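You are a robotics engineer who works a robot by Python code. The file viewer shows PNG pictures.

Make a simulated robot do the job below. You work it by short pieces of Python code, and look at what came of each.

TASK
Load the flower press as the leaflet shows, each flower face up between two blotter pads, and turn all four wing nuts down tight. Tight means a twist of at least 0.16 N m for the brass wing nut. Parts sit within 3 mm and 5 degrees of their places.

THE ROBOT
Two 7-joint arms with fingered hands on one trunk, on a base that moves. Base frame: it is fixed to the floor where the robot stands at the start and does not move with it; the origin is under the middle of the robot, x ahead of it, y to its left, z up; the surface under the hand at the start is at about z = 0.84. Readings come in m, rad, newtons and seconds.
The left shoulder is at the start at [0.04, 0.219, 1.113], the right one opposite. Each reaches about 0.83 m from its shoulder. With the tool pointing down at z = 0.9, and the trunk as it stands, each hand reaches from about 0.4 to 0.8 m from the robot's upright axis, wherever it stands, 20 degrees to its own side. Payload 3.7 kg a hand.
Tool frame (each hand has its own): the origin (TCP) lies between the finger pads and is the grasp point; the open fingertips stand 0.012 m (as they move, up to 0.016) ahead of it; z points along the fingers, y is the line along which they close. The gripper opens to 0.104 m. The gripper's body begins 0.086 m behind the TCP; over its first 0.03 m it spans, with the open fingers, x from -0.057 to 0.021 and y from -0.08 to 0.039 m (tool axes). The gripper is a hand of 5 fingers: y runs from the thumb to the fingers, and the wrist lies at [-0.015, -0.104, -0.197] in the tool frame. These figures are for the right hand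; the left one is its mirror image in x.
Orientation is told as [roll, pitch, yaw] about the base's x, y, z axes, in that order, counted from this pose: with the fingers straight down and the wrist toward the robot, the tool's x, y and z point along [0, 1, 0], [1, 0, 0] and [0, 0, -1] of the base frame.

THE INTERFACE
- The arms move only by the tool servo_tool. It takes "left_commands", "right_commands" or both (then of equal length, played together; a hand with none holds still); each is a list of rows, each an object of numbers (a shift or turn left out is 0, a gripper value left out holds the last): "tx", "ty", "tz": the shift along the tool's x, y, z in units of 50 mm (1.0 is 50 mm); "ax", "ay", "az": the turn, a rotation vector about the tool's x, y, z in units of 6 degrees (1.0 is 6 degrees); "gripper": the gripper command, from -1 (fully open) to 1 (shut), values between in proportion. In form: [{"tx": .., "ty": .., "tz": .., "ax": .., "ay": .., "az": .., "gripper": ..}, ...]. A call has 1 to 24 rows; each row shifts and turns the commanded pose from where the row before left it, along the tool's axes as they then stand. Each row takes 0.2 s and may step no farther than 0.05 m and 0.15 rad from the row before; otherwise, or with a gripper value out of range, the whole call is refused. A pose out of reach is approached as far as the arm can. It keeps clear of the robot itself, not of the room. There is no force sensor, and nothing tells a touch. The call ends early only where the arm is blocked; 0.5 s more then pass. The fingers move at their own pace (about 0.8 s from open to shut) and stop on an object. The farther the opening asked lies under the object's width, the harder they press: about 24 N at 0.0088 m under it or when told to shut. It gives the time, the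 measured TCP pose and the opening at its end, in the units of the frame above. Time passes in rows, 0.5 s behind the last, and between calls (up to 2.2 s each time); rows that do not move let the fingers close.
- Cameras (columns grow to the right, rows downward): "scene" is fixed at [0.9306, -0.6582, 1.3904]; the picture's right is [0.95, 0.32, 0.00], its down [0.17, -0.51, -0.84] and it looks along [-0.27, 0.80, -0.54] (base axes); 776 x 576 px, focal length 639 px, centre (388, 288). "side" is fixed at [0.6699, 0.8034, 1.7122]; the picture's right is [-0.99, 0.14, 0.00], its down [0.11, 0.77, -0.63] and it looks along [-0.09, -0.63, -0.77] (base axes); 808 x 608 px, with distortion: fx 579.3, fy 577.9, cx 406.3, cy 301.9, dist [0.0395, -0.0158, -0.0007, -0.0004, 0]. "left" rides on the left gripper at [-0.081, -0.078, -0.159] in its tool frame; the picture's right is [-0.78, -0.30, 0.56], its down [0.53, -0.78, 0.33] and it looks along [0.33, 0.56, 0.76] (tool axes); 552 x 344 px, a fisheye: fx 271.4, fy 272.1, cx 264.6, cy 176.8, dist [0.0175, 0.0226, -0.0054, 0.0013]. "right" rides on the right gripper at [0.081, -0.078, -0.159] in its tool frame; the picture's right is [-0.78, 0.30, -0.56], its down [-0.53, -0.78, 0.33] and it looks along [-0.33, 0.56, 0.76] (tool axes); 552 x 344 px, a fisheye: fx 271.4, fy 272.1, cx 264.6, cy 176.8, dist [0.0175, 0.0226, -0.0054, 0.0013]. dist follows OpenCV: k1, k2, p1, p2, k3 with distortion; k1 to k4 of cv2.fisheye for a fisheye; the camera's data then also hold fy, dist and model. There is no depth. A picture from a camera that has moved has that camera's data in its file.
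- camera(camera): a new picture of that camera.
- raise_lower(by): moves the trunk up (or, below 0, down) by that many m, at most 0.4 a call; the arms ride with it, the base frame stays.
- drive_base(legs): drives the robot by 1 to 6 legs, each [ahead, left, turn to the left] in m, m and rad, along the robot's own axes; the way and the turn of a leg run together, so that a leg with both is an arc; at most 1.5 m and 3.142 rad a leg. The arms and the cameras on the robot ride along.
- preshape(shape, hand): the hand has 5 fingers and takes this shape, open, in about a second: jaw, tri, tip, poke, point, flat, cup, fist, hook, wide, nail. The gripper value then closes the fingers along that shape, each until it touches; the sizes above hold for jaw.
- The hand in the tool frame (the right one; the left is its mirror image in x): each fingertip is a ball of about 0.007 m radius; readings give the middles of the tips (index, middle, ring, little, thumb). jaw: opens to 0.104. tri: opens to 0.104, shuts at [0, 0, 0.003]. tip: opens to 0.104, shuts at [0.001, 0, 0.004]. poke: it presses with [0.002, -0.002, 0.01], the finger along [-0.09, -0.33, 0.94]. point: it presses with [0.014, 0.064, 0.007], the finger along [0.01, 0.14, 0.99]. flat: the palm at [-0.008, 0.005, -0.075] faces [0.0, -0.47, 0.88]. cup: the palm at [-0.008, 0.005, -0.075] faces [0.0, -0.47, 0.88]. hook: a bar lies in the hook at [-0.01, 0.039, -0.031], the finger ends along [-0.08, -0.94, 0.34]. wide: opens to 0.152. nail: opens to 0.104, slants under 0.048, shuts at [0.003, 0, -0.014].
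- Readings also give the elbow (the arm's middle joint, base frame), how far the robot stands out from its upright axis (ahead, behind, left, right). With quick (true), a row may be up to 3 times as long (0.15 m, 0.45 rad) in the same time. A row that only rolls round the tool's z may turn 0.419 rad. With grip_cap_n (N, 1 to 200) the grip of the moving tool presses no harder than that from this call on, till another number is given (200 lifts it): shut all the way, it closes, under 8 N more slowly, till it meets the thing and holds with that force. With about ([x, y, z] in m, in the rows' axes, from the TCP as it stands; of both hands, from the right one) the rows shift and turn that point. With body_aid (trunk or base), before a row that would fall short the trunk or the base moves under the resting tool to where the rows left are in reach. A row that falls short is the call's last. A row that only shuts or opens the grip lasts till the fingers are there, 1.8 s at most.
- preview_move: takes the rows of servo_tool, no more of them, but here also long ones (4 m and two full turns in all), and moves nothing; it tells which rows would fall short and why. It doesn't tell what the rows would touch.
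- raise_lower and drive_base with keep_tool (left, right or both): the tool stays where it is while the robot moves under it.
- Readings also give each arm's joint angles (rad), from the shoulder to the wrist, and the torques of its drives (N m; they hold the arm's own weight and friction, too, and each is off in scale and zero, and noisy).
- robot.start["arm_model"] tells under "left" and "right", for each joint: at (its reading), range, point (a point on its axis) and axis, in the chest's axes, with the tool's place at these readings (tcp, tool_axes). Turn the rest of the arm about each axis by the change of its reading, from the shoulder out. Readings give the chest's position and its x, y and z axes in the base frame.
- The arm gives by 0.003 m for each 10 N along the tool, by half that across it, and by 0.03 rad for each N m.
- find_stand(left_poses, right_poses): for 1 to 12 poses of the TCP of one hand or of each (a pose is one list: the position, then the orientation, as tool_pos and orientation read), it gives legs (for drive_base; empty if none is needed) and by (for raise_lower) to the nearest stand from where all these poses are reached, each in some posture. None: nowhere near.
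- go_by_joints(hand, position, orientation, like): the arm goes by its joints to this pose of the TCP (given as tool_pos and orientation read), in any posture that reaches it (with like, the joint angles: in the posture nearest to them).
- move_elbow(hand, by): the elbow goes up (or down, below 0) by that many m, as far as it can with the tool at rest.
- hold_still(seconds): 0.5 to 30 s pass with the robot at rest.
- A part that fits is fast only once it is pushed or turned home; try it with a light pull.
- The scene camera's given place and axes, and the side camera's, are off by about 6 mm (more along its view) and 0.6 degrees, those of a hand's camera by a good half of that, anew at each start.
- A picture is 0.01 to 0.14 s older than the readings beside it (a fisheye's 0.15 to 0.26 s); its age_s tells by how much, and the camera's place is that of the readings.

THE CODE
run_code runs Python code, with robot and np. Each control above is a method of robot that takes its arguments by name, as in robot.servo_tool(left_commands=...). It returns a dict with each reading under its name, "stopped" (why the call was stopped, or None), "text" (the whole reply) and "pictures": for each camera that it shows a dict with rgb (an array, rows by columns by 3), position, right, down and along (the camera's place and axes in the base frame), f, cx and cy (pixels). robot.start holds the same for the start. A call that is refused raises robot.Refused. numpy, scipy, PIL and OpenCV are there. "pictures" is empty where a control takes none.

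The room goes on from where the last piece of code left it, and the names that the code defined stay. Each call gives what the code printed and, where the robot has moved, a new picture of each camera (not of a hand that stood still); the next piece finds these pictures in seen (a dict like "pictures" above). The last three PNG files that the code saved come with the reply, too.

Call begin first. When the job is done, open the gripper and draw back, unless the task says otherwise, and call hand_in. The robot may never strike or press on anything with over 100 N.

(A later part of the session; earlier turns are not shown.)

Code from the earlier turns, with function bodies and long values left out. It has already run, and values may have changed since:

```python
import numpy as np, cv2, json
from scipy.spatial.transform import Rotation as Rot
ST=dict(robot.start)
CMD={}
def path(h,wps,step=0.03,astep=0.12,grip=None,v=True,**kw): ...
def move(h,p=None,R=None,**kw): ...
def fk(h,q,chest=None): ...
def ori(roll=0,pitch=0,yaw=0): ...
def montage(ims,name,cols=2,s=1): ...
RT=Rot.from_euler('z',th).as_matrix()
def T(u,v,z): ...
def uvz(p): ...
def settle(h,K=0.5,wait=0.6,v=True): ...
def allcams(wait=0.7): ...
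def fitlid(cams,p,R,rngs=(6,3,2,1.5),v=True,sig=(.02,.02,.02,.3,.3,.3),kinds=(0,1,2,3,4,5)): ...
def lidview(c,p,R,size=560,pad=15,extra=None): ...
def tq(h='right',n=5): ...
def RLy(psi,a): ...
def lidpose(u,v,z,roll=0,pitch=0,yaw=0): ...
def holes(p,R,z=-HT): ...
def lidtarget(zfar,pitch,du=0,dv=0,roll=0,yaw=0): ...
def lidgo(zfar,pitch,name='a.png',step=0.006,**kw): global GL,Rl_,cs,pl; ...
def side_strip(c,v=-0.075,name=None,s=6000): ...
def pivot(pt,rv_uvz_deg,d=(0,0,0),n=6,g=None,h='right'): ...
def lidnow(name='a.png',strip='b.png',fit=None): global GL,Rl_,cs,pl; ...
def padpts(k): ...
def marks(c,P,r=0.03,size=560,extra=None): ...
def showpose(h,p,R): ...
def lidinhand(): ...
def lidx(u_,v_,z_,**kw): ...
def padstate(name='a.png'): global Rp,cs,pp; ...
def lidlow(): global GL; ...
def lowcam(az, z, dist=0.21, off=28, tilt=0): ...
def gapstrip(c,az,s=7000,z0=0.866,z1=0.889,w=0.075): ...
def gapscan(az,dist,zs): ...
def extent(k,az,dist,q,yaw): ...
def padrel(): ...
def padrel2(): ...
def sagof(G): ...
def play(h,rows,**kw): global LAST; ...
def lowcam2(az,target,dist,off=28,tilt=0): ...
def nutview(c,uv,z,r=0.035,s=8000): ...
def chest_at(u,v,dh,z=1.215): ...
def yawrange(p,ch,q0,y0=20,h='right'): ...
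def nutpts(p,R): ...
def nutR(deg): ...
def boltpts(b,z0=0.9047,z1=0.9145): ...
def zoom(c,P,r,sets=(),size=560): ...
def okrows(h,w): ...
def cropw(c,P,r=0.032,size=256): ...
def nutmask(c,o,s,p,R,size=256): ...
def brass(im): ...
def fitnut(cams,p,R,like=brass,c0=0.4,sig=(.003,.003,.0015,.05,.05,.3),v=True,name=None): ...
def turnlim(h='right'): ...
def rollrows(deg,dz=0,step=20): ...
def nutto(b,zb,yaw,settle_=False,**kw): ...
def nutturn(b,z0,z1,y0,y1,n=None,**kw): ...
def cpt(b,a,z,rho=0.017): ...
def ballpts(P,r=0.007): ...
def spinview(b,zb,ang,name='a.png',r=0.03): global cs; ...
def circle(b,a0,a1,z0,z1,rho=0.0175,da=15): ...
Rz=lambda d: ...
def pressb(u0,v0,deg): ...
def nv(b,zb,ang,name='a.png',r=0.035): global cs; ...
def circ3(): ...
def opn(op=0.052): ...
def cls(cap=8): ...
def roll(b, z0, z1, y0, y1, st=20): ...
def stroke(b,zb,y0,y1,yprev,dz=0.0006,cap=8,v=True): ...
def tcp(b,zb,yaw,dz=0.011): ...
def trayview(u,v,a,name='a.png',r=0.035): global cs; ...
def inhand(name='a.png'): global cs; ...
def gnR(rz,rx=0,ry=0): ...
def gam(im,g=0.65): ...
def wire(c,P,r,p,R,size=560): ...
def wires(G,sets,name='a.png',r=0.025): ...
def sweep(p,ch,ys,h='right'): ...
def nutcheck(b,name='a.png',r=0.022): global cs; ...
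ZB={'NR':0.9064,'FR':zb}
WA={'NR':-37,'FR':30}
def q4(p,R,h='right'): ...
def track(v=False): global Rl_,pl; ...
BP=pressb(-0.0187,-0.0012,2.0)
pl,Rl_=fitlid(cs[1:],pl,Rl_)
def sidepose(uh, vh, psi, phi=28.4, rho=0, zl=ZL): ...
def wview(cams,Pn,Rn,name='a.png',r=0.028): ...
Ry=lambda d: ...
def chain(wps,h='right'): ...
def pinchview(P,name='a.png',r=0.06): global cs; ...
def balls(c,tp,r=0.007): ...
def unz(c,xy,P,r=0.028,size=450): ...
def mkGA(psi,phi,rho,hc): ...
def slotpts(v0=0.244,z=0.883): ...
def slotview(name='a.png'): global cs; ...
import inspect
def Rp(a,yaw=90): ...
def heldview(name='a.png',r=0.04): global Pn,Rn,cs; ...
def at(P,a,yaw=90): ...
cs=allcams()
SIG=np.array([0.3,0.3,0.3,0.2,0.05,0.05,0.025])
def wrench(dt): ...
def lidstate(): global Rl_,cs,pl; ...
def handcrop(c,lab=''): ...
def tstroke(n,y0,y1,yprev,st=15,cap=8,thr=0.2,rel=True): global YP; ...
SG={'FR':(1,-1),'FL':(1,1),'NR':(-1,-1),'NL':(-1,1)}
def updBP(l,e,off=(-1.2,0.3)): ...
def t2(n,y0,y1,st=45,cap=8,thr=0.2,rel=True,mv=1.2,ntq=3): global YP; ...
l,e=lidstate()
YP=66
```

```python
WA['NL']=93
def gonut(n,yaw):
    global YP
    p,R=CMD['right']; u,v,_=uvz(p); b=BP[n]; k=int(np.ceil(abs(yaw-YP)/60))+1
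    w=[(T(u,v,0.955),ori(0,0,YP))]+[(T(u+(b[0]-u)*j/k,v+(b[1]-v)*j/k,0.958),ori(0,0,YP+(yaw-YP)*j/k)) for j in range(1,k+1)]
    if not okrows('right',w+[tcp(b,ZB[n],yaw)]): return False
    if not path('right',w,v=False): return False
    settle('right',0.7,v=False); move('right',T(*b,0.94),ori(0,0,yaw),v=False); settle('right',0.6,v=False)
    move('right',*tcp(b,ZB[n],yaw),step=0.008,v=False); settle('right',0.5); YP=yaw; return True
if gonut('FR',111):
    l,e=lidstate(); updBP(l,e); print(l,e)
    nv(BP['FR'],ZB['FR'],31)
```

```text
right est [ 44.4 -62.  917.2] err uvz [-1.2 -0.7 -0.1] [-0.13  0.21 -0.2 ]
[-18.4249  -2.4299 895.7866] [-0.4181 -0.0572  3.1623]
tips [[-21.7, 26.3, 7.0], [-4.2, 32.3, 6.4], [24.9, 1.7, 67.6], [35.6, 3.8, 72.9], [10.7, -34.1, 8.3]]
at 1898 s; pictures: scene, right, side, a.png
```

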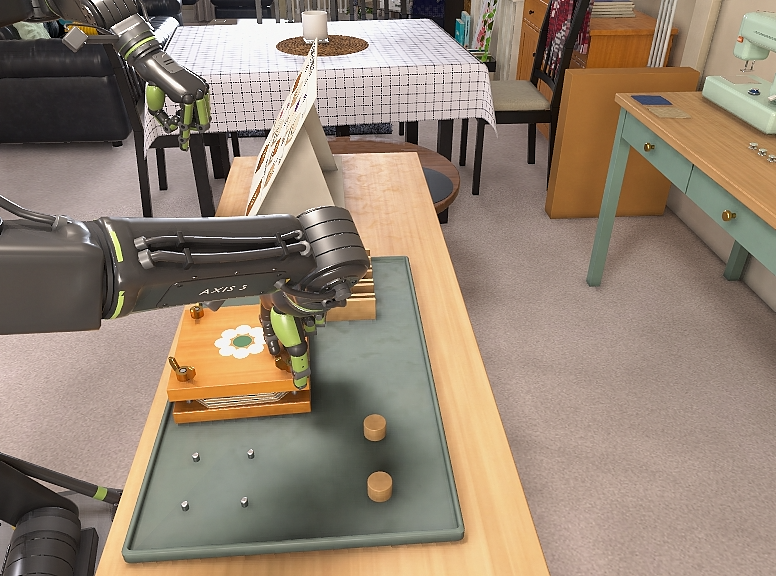

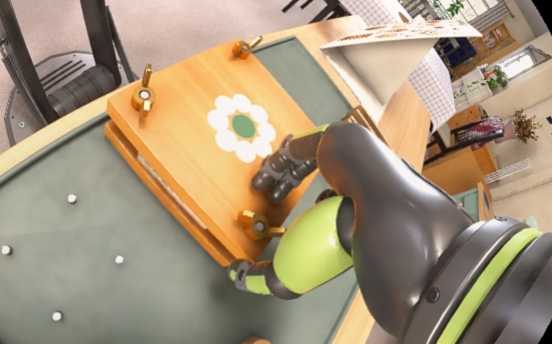

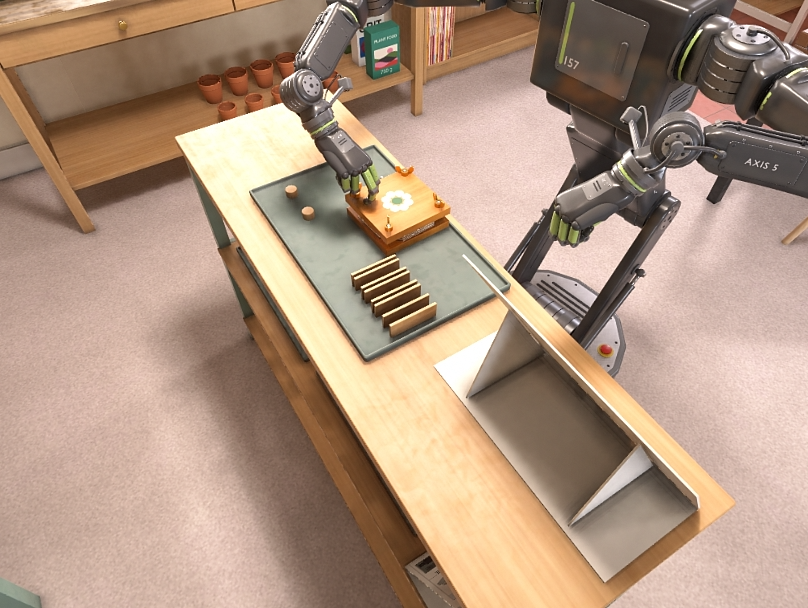

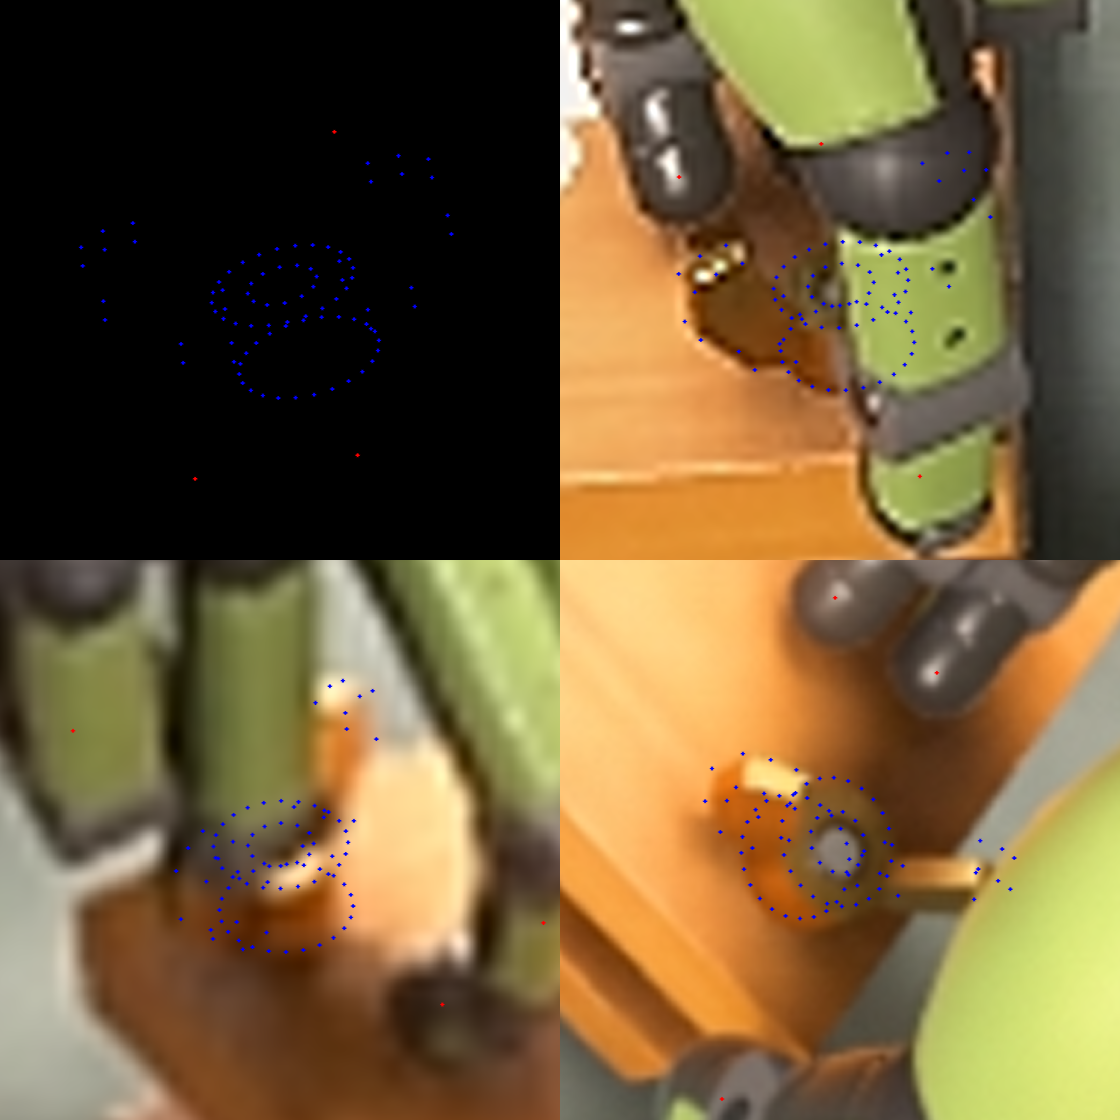

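```python
BP['FR']=BP['FR']+np.array([0.0004,-0.0005])
src=inspect.getsource(t2).replace("if t[6]-t0[6]>thr: why='torque'; break","if t[6]-t0[6]>thr: why='torque'; break\n        if ST['right_fingertips'][1][1]-ST['right_fingertips'][0][1]>dmid: why='finger gives'; break").replace("ntq=3):","ntq=3,dmid=0.0052):")
exec(src); T2SRC=src
r=t2('FR',111,-79,st=25)
```

```text
FR open t7 -0.02 [-17.9  -2.4 896. ] [-0.5 -0.6  2.9] G [ 0.1 -0.4  0. ]
y   86 t567 [0.69 0.28 0.02] yawerr -0.3 err [-0.1  0.2] tips y [  8.    9.1 -14. ] lid [-18.   -2.9 895.8] [-0.7 -0.2  3. ]
y   61 t567 [0.5  0.61 0.05] yawerr -0.2 err [-0.5  0.1] tips y [  7.8   8.6 -14.9] lid [-18.6  -2.9 896. ] [-0.3  0.1  2.7]
y   36 t567 [0.11 0.63 0.03] yawerr -0.4 err [0.1 0.1] tips y [  8.7   8.9 -14.8] lid [-18.8  -3.2 896. ] [-0.6  0.2  2.9]
y   11 t567 [-0.29 -0.21  0.03] yawerr -0.2 err [-0.5  0.2] tips y [  8.7   9.7 -13.8] lid [-19.   -2.9 895.5] [-0.7  0.2  2.6]
y  -14 t567 [-0.2  -0.76  0.05] yawerr -0.5 err [0.5 1.4] tips y [  5.7  11.6 -14. ] lid [-19.6  -3.1 895.4] [-0.5 -0.2  2.3]
dtau [-0.71  0.82 -0.69 -0.29  0.32 -0.55  0.08] wrench [-1.95 -0.86  0.36  0.   -0.02  0.22] +-0.06
lid [-20.2  -3.5 895.1] [-0.8  0.2  2.3]
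finger gives
at 1925 s; pictures: scene, right, side, s.png
```

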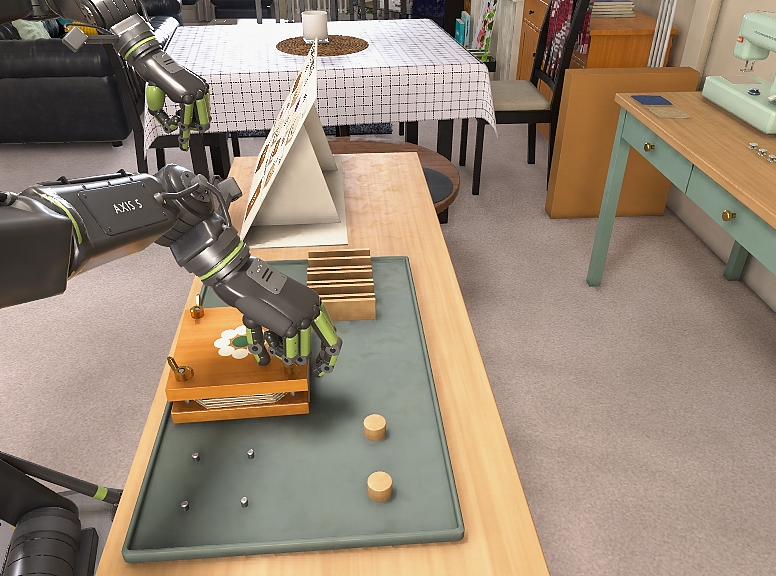

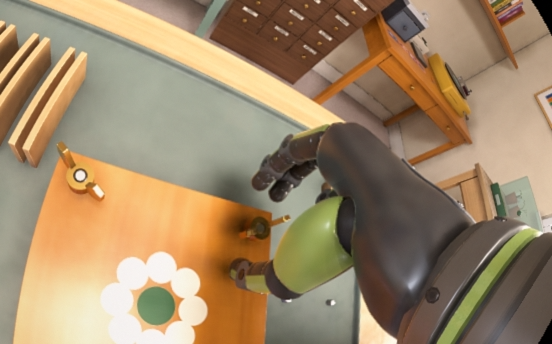

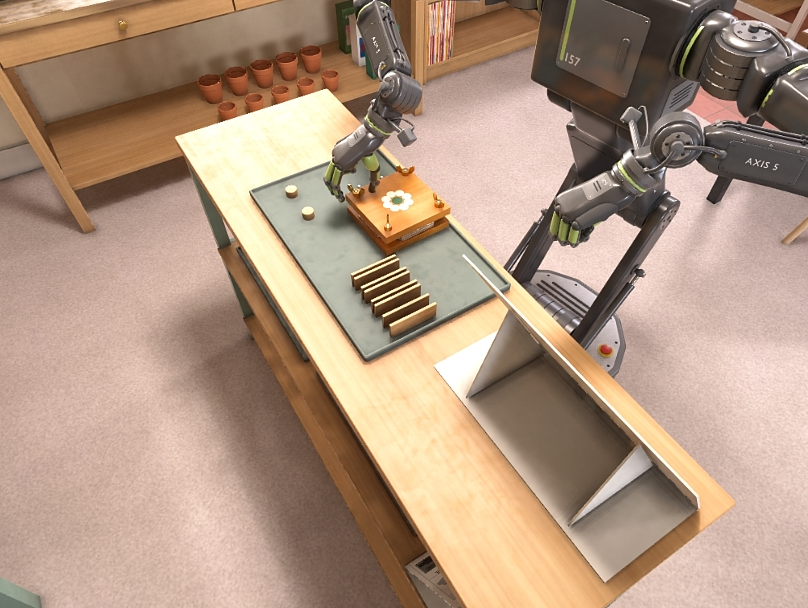

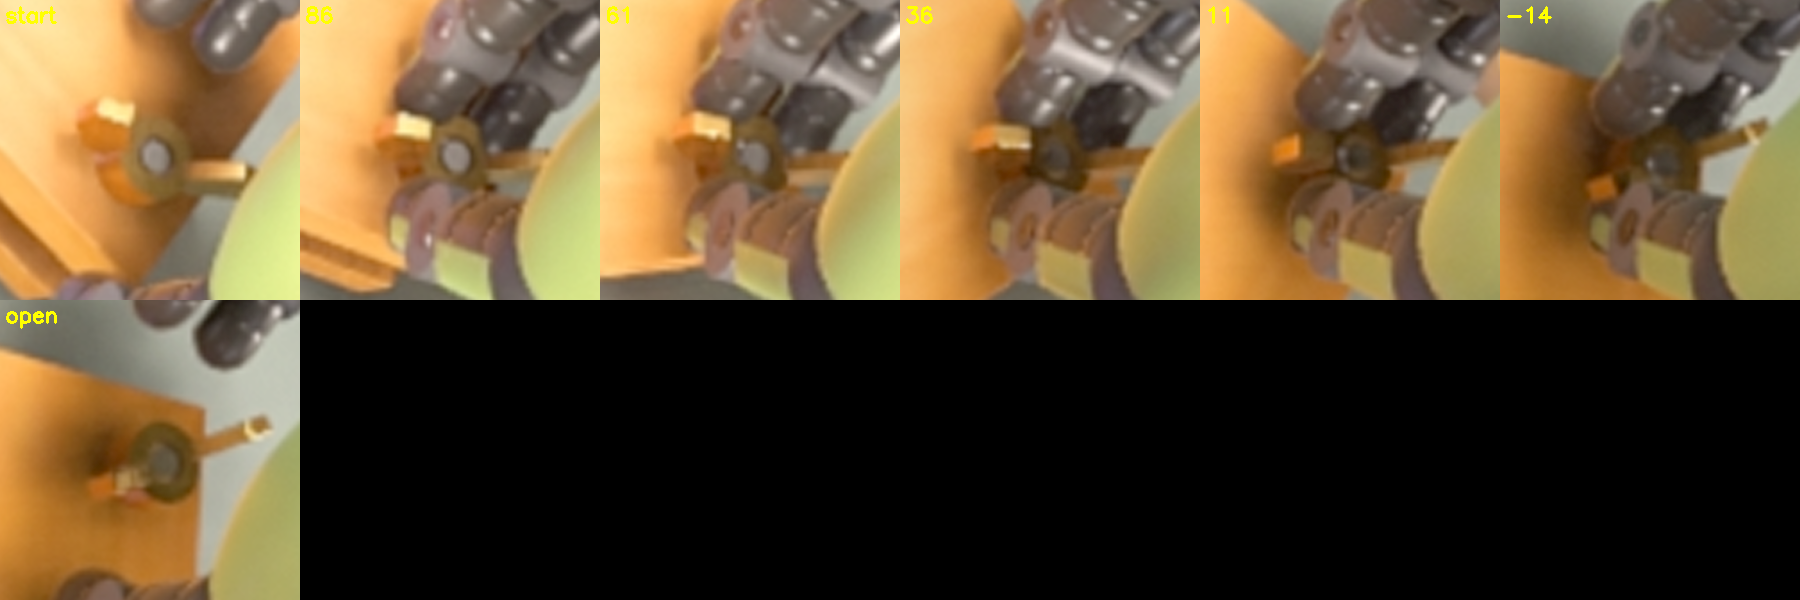

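```python
WA['FR']=128
if gonut('NR',215):
    l,e=lidstate(); updBP(l,e); print(l,e)
    nv(BP['NR'],ZB['NR'],-36.5)
```

```text
right est [-82.  -68.3 917.3] err uvz [-1.1 -0.7 -0.1] [0.01 0.04 0.03]
[-19.2518  -3.3132 895.8183] [-0.4449  0.2629  2.7891]
tips [[-24.9, -26.2, 7.2], [-34.3, -12.4, 6.5], [-11.6, 24.2, 66.3], [-16.6, 33.2, 72.7], [24.8, 19.2, 8.4]]
at 1938 s; pictures: scene, right, side, a.png
```

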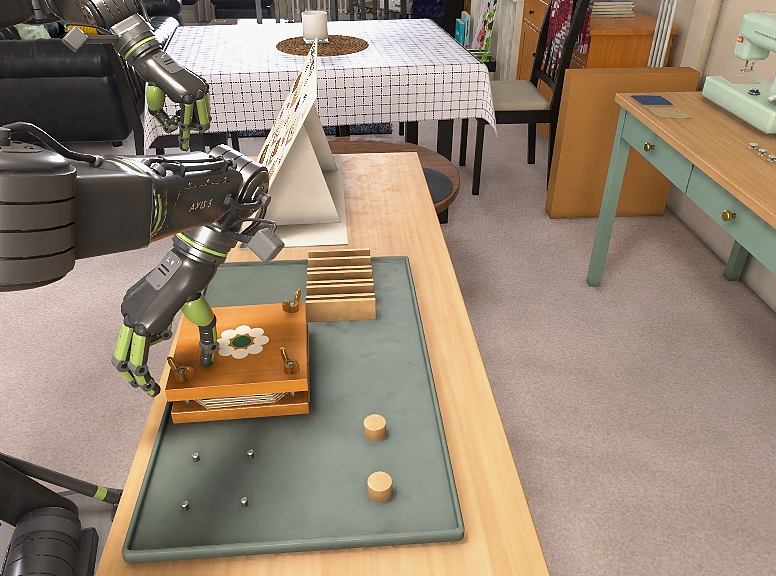

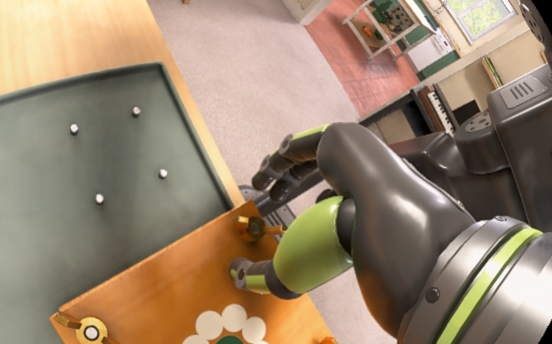

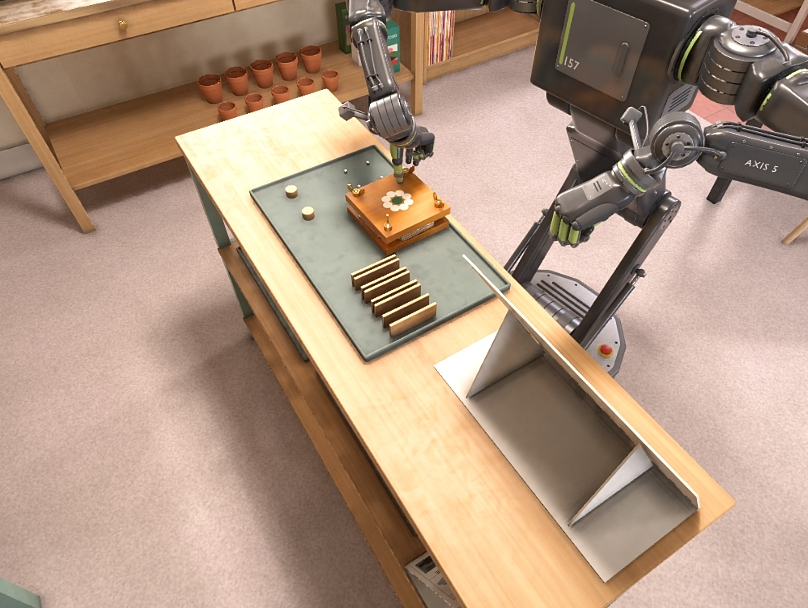

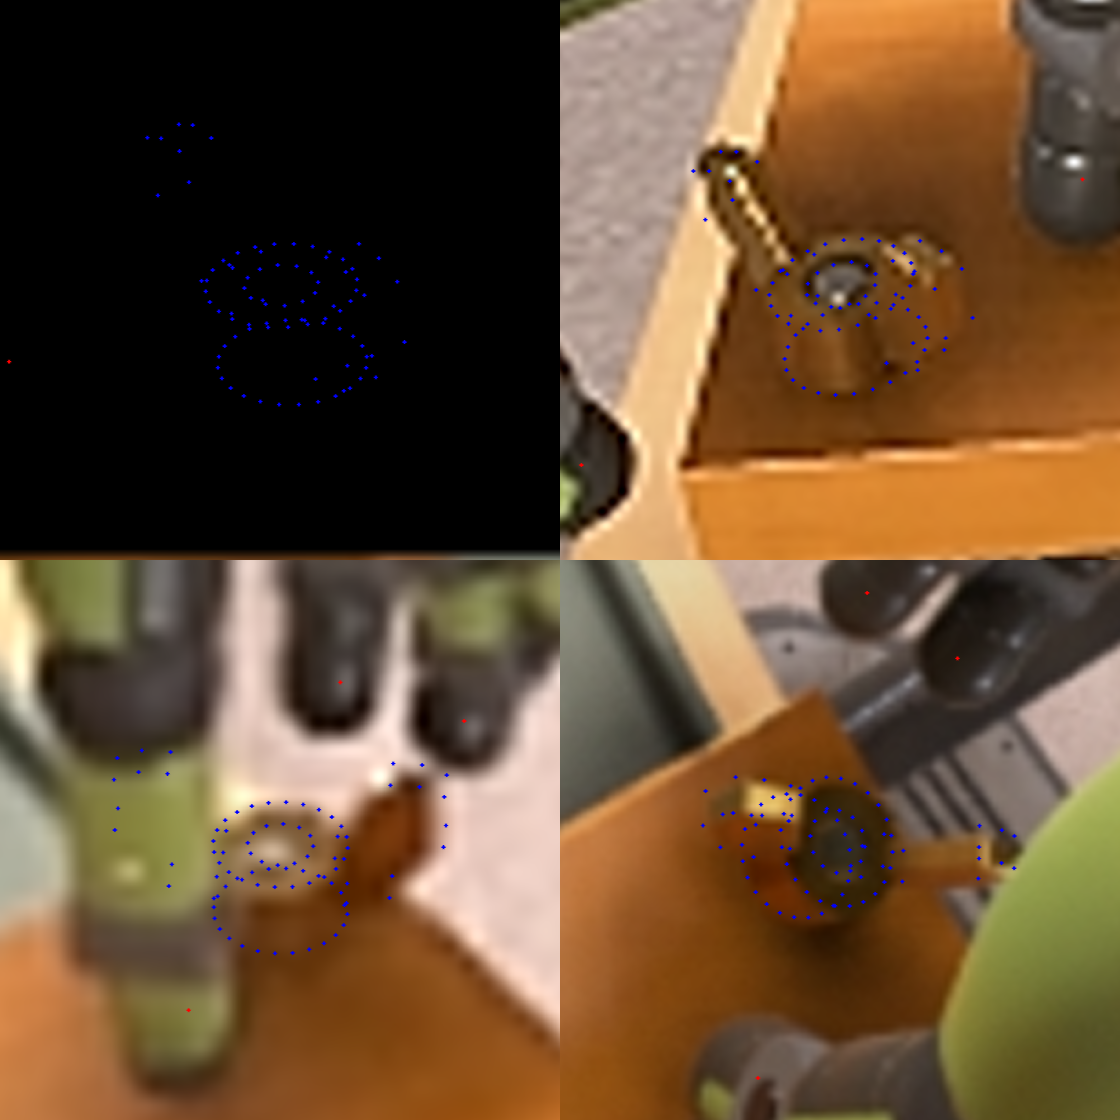

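```python
BP['NR']=BP['NR']+np.array([0.0003,0.0002])
r=t2('NR',215,15,st=25)
```

```text
NR open t7 -0.01 [-18.9  -3.1 895.7] [-0.5 -0.4  3.1] G [-0.3  0.2  0. ]
y  190 t567 [ 0.71 -0.17  0.03] yawerr -0.2 err [-0.1 -1. ] tips y [  8.1  10.9 -14.5] lid [-19.   -3.  896.1] [-0.4 -0.3  2.1]
y  165 t567 [ 0.66  0.92 -0.06] yawerr -0.3 err [-1.2 -1.6] tips y [  7.4  12.9 -13. ] lid [-18.6  -2.2 896.1] [-0.4 -0.2  1.8]
dtau [ 1.37 -0.66  1.44 -0.94 -0.24  1.31 -0.06] wrench [-4.42 -3.26  0.62  0.02 -0.02  0.2 ] +-0.05
lid [-18.5  -2.  895.9] [-0.4 -0.2  1.5]
press moves
at 1957 s; pictures: scene, right, side, s.png
```

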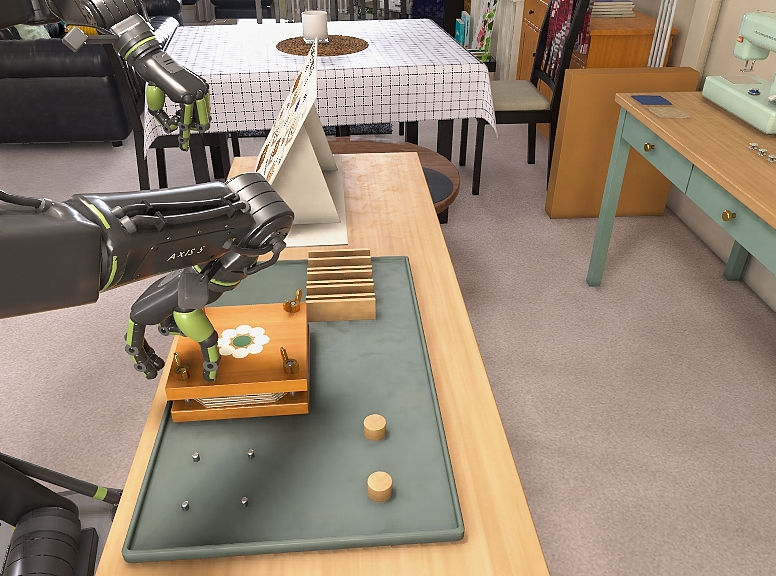

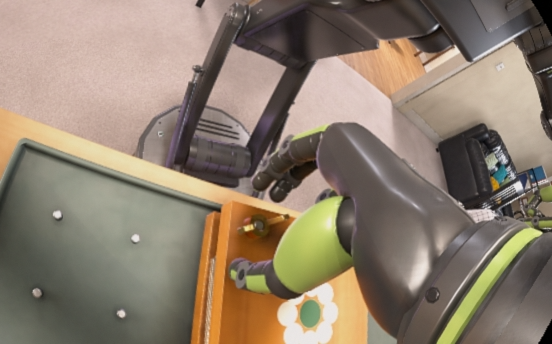

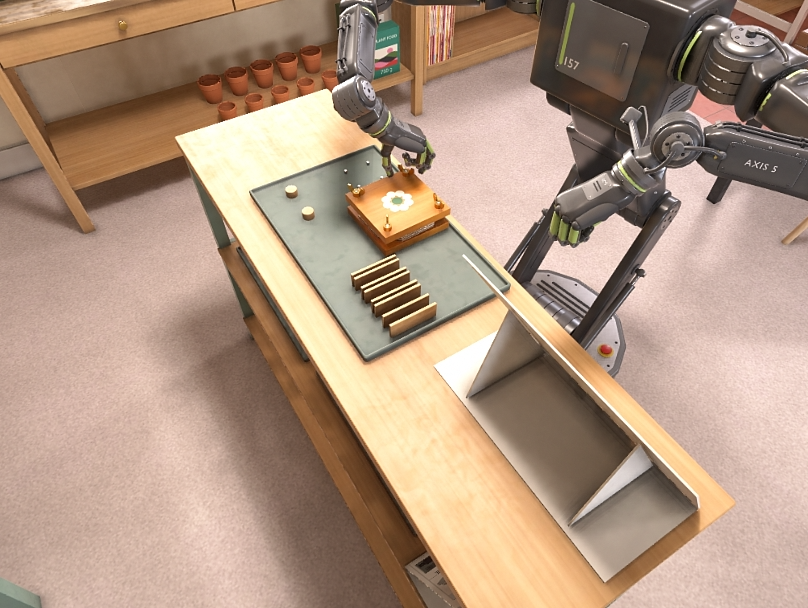

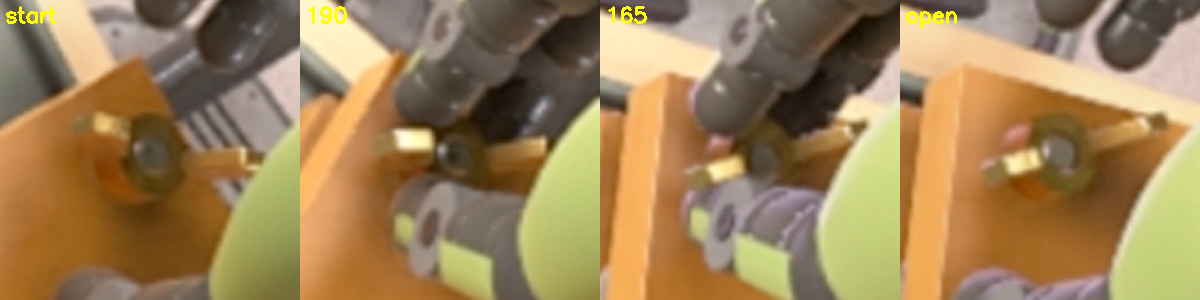

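```python
WA['NR']=122
if gonut('FL',123):
    l,e=lidstate(); updBP(l,e); print(l,e)
    nv(BP['FL'],ZB['FL'],58); print(ST['right_joint angles'])
```

```text
right est [ 39.7  62.6 917.4] err uvz [-1.   0.7  0.2] [-0.08 -0.19 -0.04]
[-18.843   -2.0205 895.5318] [-0.337  -0.1849  1.7059]
tips [[-25.5, 23.4, 7.2], [-10.8, 33.1, 7.3], [24.7, 7.9, 68.1], [35.7, 12.9, 73.5], [18.9, -27.8, 8.4]]
[1.492, 0.576, -1.768, 1.237, 2.251, -1.211, -1.515]
at 1964 s; pictures: scene, right, side, a.png
```

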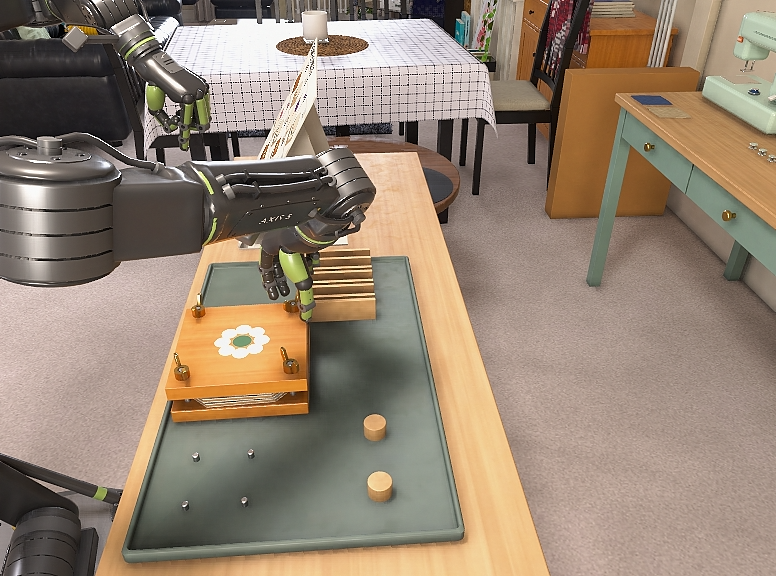

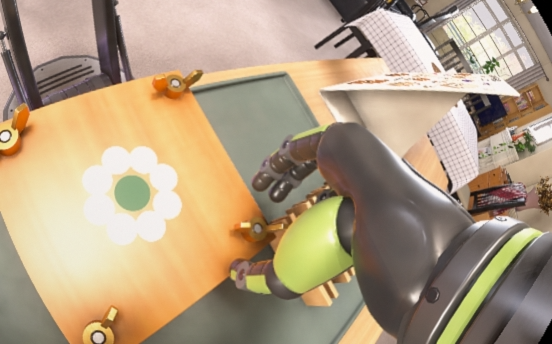

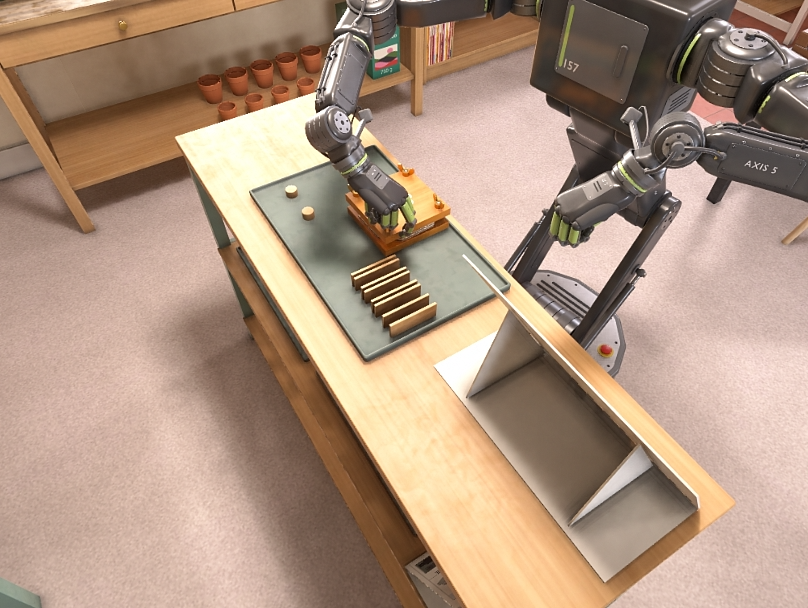

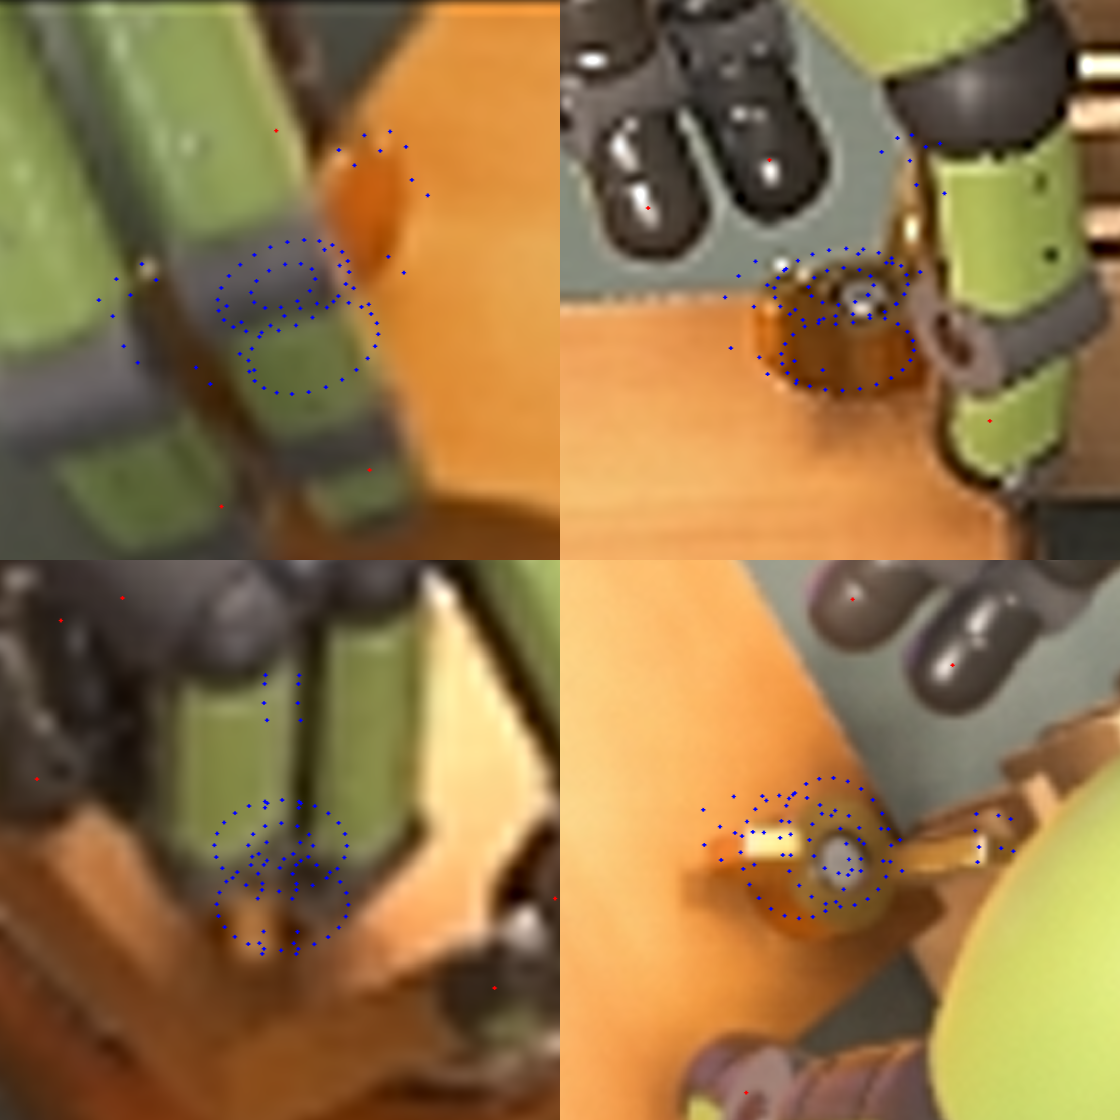

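```python
BP['FL']=BP['FL']+np.array([0.002,-0.0013])
r=t2('FL',125,-70,st=22)
```

```text
FL open t7 0.02 [-18.9  -2.4 895.5] [-0.7 -0.1  1.8] G [-0.1 -0.5  0. ]
y  103 t567 [ 0.58  0.97 -0.02] yawerr -0.5 err [-1.  -0.9] tips y [  7.2  12.8 -14. ] lid [-18.3  -2.6 896.5] [-0.8 -0.2  0.6]
dtau [ 0.84  0.19  0.33 -1.22 -0.28  0.87 -0.04] wrench [-3.75  0.39  0.79 -0.03  0.    0.13] +-0.06
lid [-18.4  -1.7 895.6] [-0.6 -0.4  0.7]
finger gives
at 1980 s; pictures: scene, right, side, s.png
```

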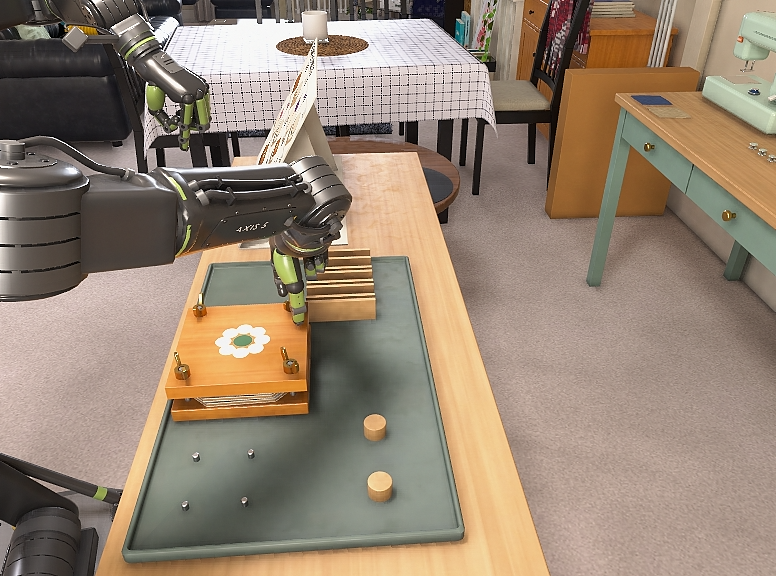

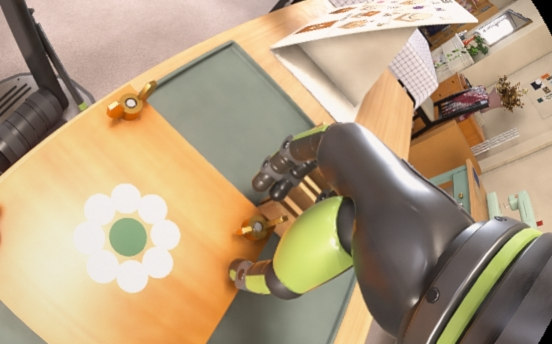

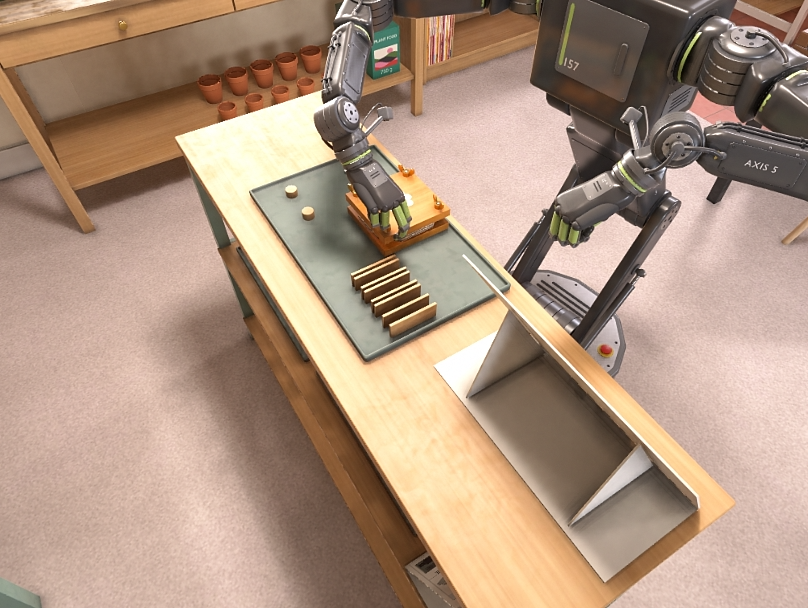

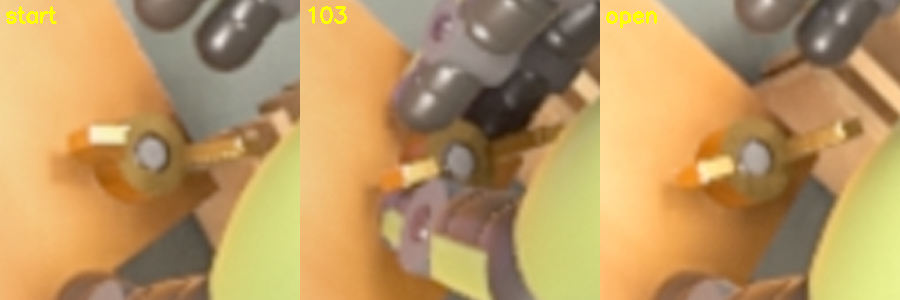

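```python
WA['FL']=58
def lidsafe():
    l,e=lidstate(); return l,e
def t3(n,y0,span=56,st=8,cap=16,goal=0.33,mv=4.0):
    global YP
    b=BP[n]; zb=ZB[n]; Pb=tcp(b,zb,y0)[0]; ys=np.arange(y0-st,y0-span-0.1,-st)
    def to(y,G=np.zeros(3)): R=ori(0,0,y); return path('right',[(Pb-R@G,R)],astep=0.145,v=False)
    def centre(y):
        if abs(YP-y)>0.1: roll(b,zb,zb,YP,y)
        to(y); settle('right',0.6,0.5,v=False); to(y); settle('right',0.3,0.5,v=False)
    centre(y0); base={}
    for y in ys:
        if not to(y): return 'stopped'
        base[y]=tq(n=4)[0]
    YP=ys[-1]; centre(y0); YP=y0
    l0,e0=lidstate(); c0=list(cs); pt,Rt=cs[3]['te']; G=Rt.T@(Pb-pt); G[2]=0; print(n,l0.round(1),e0.round(1),'G',(G*1e3).round(1)); ims=[handcrop(cs[3],'start')]
    cls(cap); why='end'
    for y in ys:
        if not to(y,G): why='stopped'; break
        YP=y; t=tq(n=4)[0]; w,s=wrench(t-base[y]); l,e=lidstate(); ims.append(handcrop(cs[3],'%d: %.2f'%(y,w[5]))); pt,Rt=cs[3]['te']; p,R=CMD['right']
        ye=np.degrees(Rot.from_matrix(R.T@Rt).as_rotvec())[2]
        print('y %4d F'%y,w[:3].round(1),'Tz %.2f'%w[5],'yawerr %.1f'%ye,'err',(Rt.T@(pt-p)*1e3).round(1),'tips',(np.array(ST['right_fingertips'])[[0,1,4],:2]*1e3).round(0).ravel(),'lid',l.round(1),e.round(1))
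        if abs(e[2]-e0[2])>mv or np.linalg.norm(l[:2]-l0[:2])>8: why='press moves'; break
        if w[5]>goal: why='torque'; break
    t1=tq(n=8)[0]; opn(); t2_=tq(n=8)[0]; w,s=wrench(t1-t2_); print('release: dtau',(t1-t2_).round(2),'wrench',w.round(2),'+-%.2f'%s)
    l,e=lidstate(); ims.append(handcrop(cs[3],'open')); print('lid',l.round(1),e.round(1))
    montage(ims,'s.png',cols=min(5,len(ims))); print(why); return c0,list(cs)
def nutfix(n,cams=None,ang=None,name='a.png'):
    cams=cams or cs; ang=WA[n] if ang is None else ang
    wview(cams[1:],T(*BP[n],ZB[n]),nutR(ang),name,r=0.026)
BP['FL']=np.array([0.0425,0.0598])
cs=allcams(); nutfix('FL')
```

```text
at 1981 s; pictures: scene, side, a.png
```

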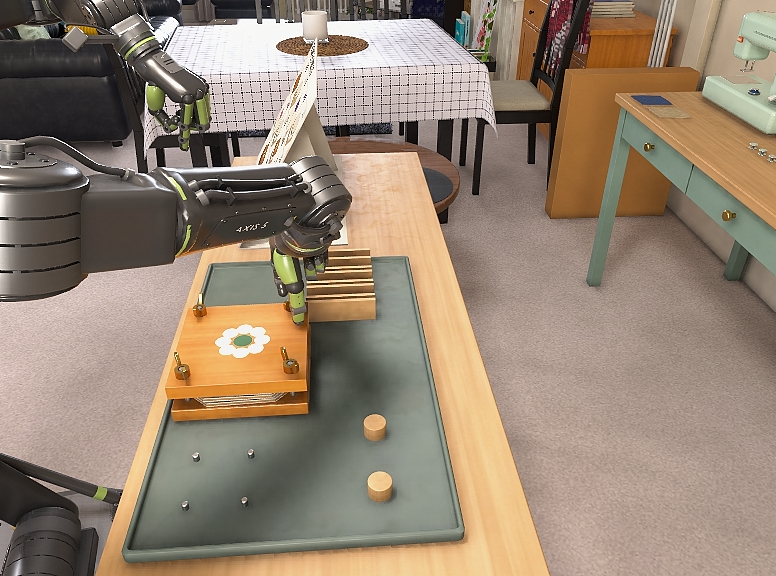

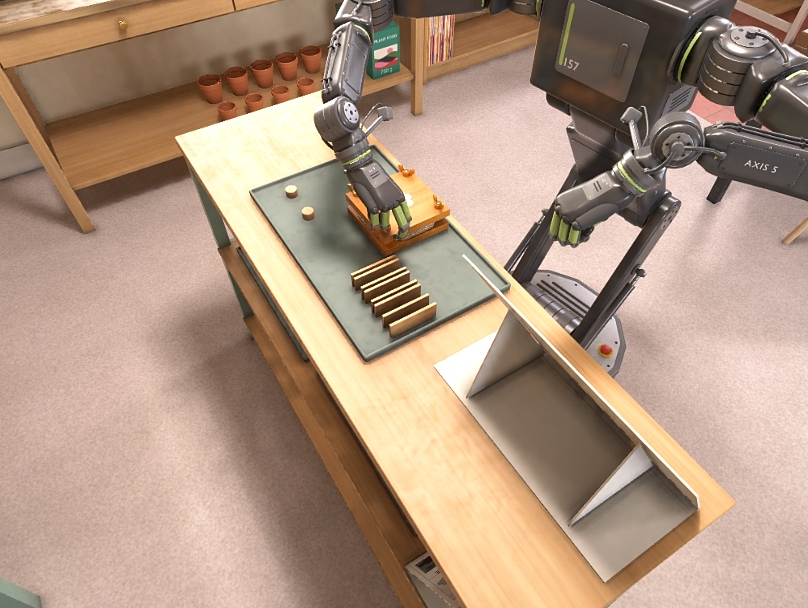

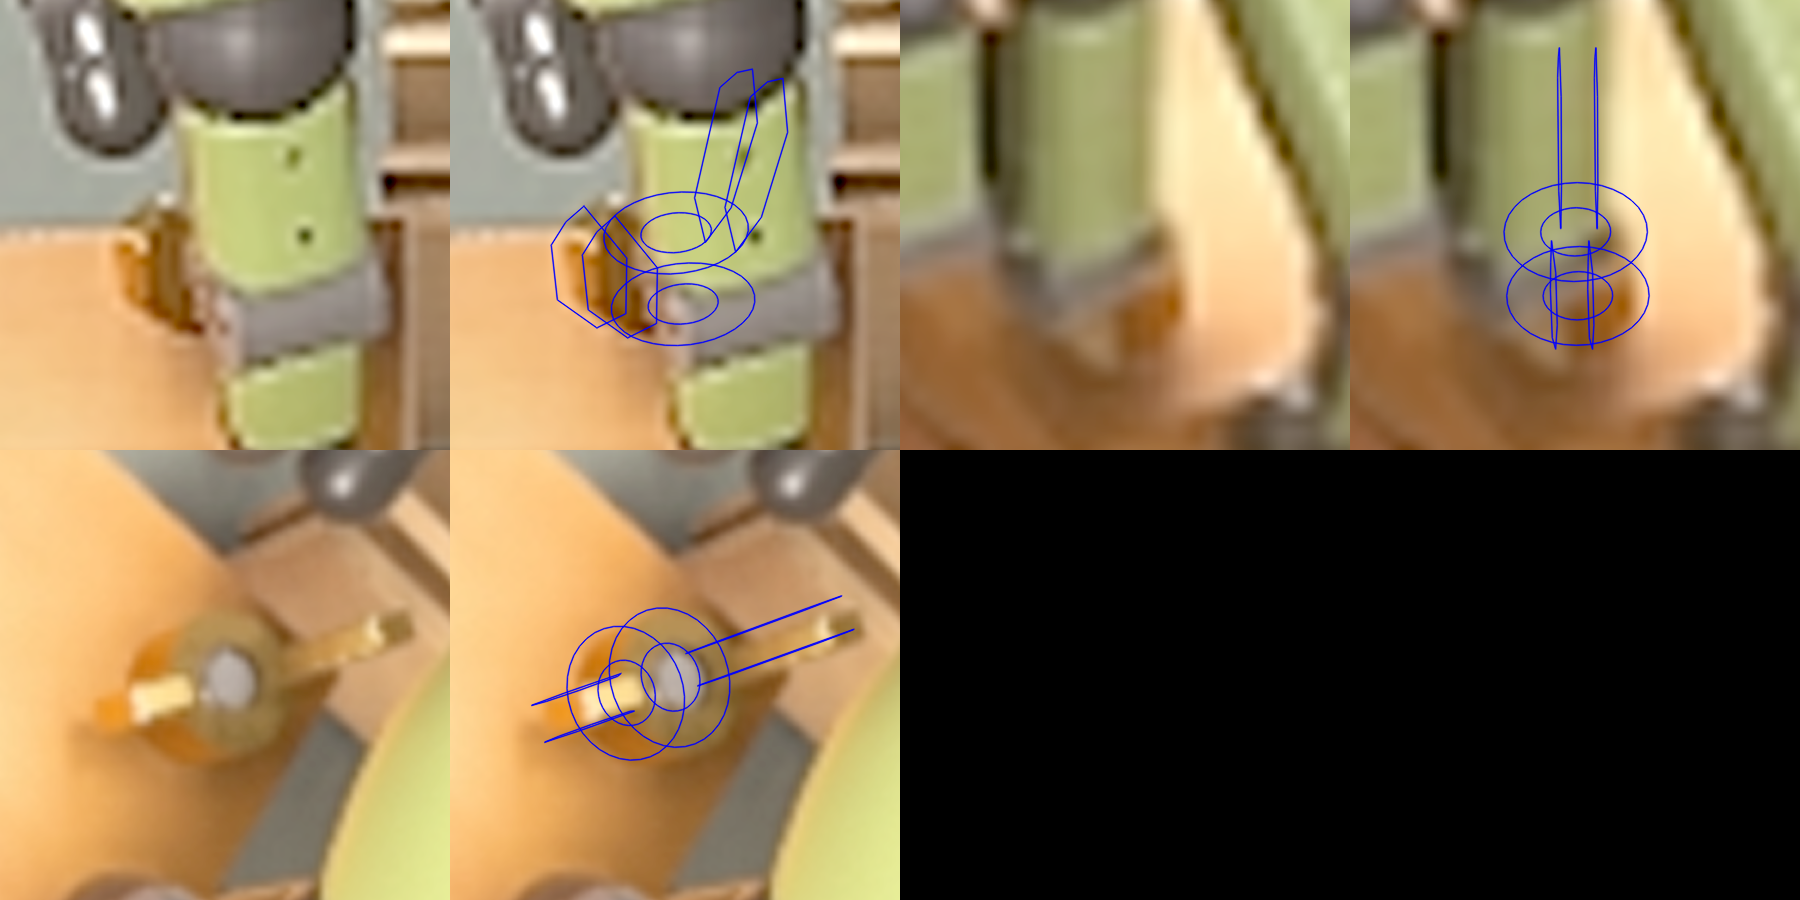

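```python
BP['FL']=np.array([0.0441,0.0598]); WA['FL']=55
c0,c1=t3('FL',125)
```

```text
FL [-17.6  -2.4 896. ] [-0.8 -0.3  0.6] G [1.6 1.1 0. ]
y  117 F [-2.7 -0.3 -0.4] Tz 0.15 yawerr -0.3 err [-0.   0.3  0.5] tips [  8.   9.  -8.  11.  -1. -13.] lid [-16.5  -0.8 896.1] [-0.5 -0.3 -0.1]
y  109 F [-3.   0.8 -0.2] Tz 0.24 yawerr -0.6 err [0.2 1.2 0.3] tips [  8.   7.  -9.  12.  -1. -13.] lid [-16.4  -0.5 896.2] [-0.3 -0.2 -0.8]
y  101 F [-1.3  0.8 -1.2] Tz 0.19 yawerr -0.7 err [ 2.2 -0.6 -0.6] tips [  8.   4. -11.  12.   0. -12.] lid [-15.4  -0.7 896.1] [-0.7  0.  -1. ]
y   93 F [-2.2  1.1 -1.9] Tz 0.27 yawerr -0.5 err [1.7 0.7 0.8] tips [  7.   0. -11.  12.  -3. -12.] lid [-14.3   0.5 896. ] [-0.5 -0.4 -2.4]
y   85 F [-0.5 -1.3 -0.4] Tz 0.33 yawerr -0.5 err [1.7 0.1 0.4] tips [  6.  -2. -13.  11.  -4. -12.] lid [-13.4   1.3 895.7] [-0.6  0.1 -3.2]
y   77 F [ 4.2  0.4 -0.3] Tz 0.30 yawerr -0.2 err [-1.6 -1.5  0. ] tips [  7.  -2.  -8.  12.  -3. -11.] lid [-13.7   0.1 896.4] [-0.6 -0.2 -3.7]
release: dtau [-0.96 -1.09 -0.08  1.29  0.7  -0.24  0.37] wrench [ 3.64  0.66 -0.08  0.02  0.04  0.26] +-0.06
lid [-13.6   0.1 896. ] [-0.5 -0.2 -3.8]
press moves
at 2035 s; pictures: scene, right, side, s.png
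```

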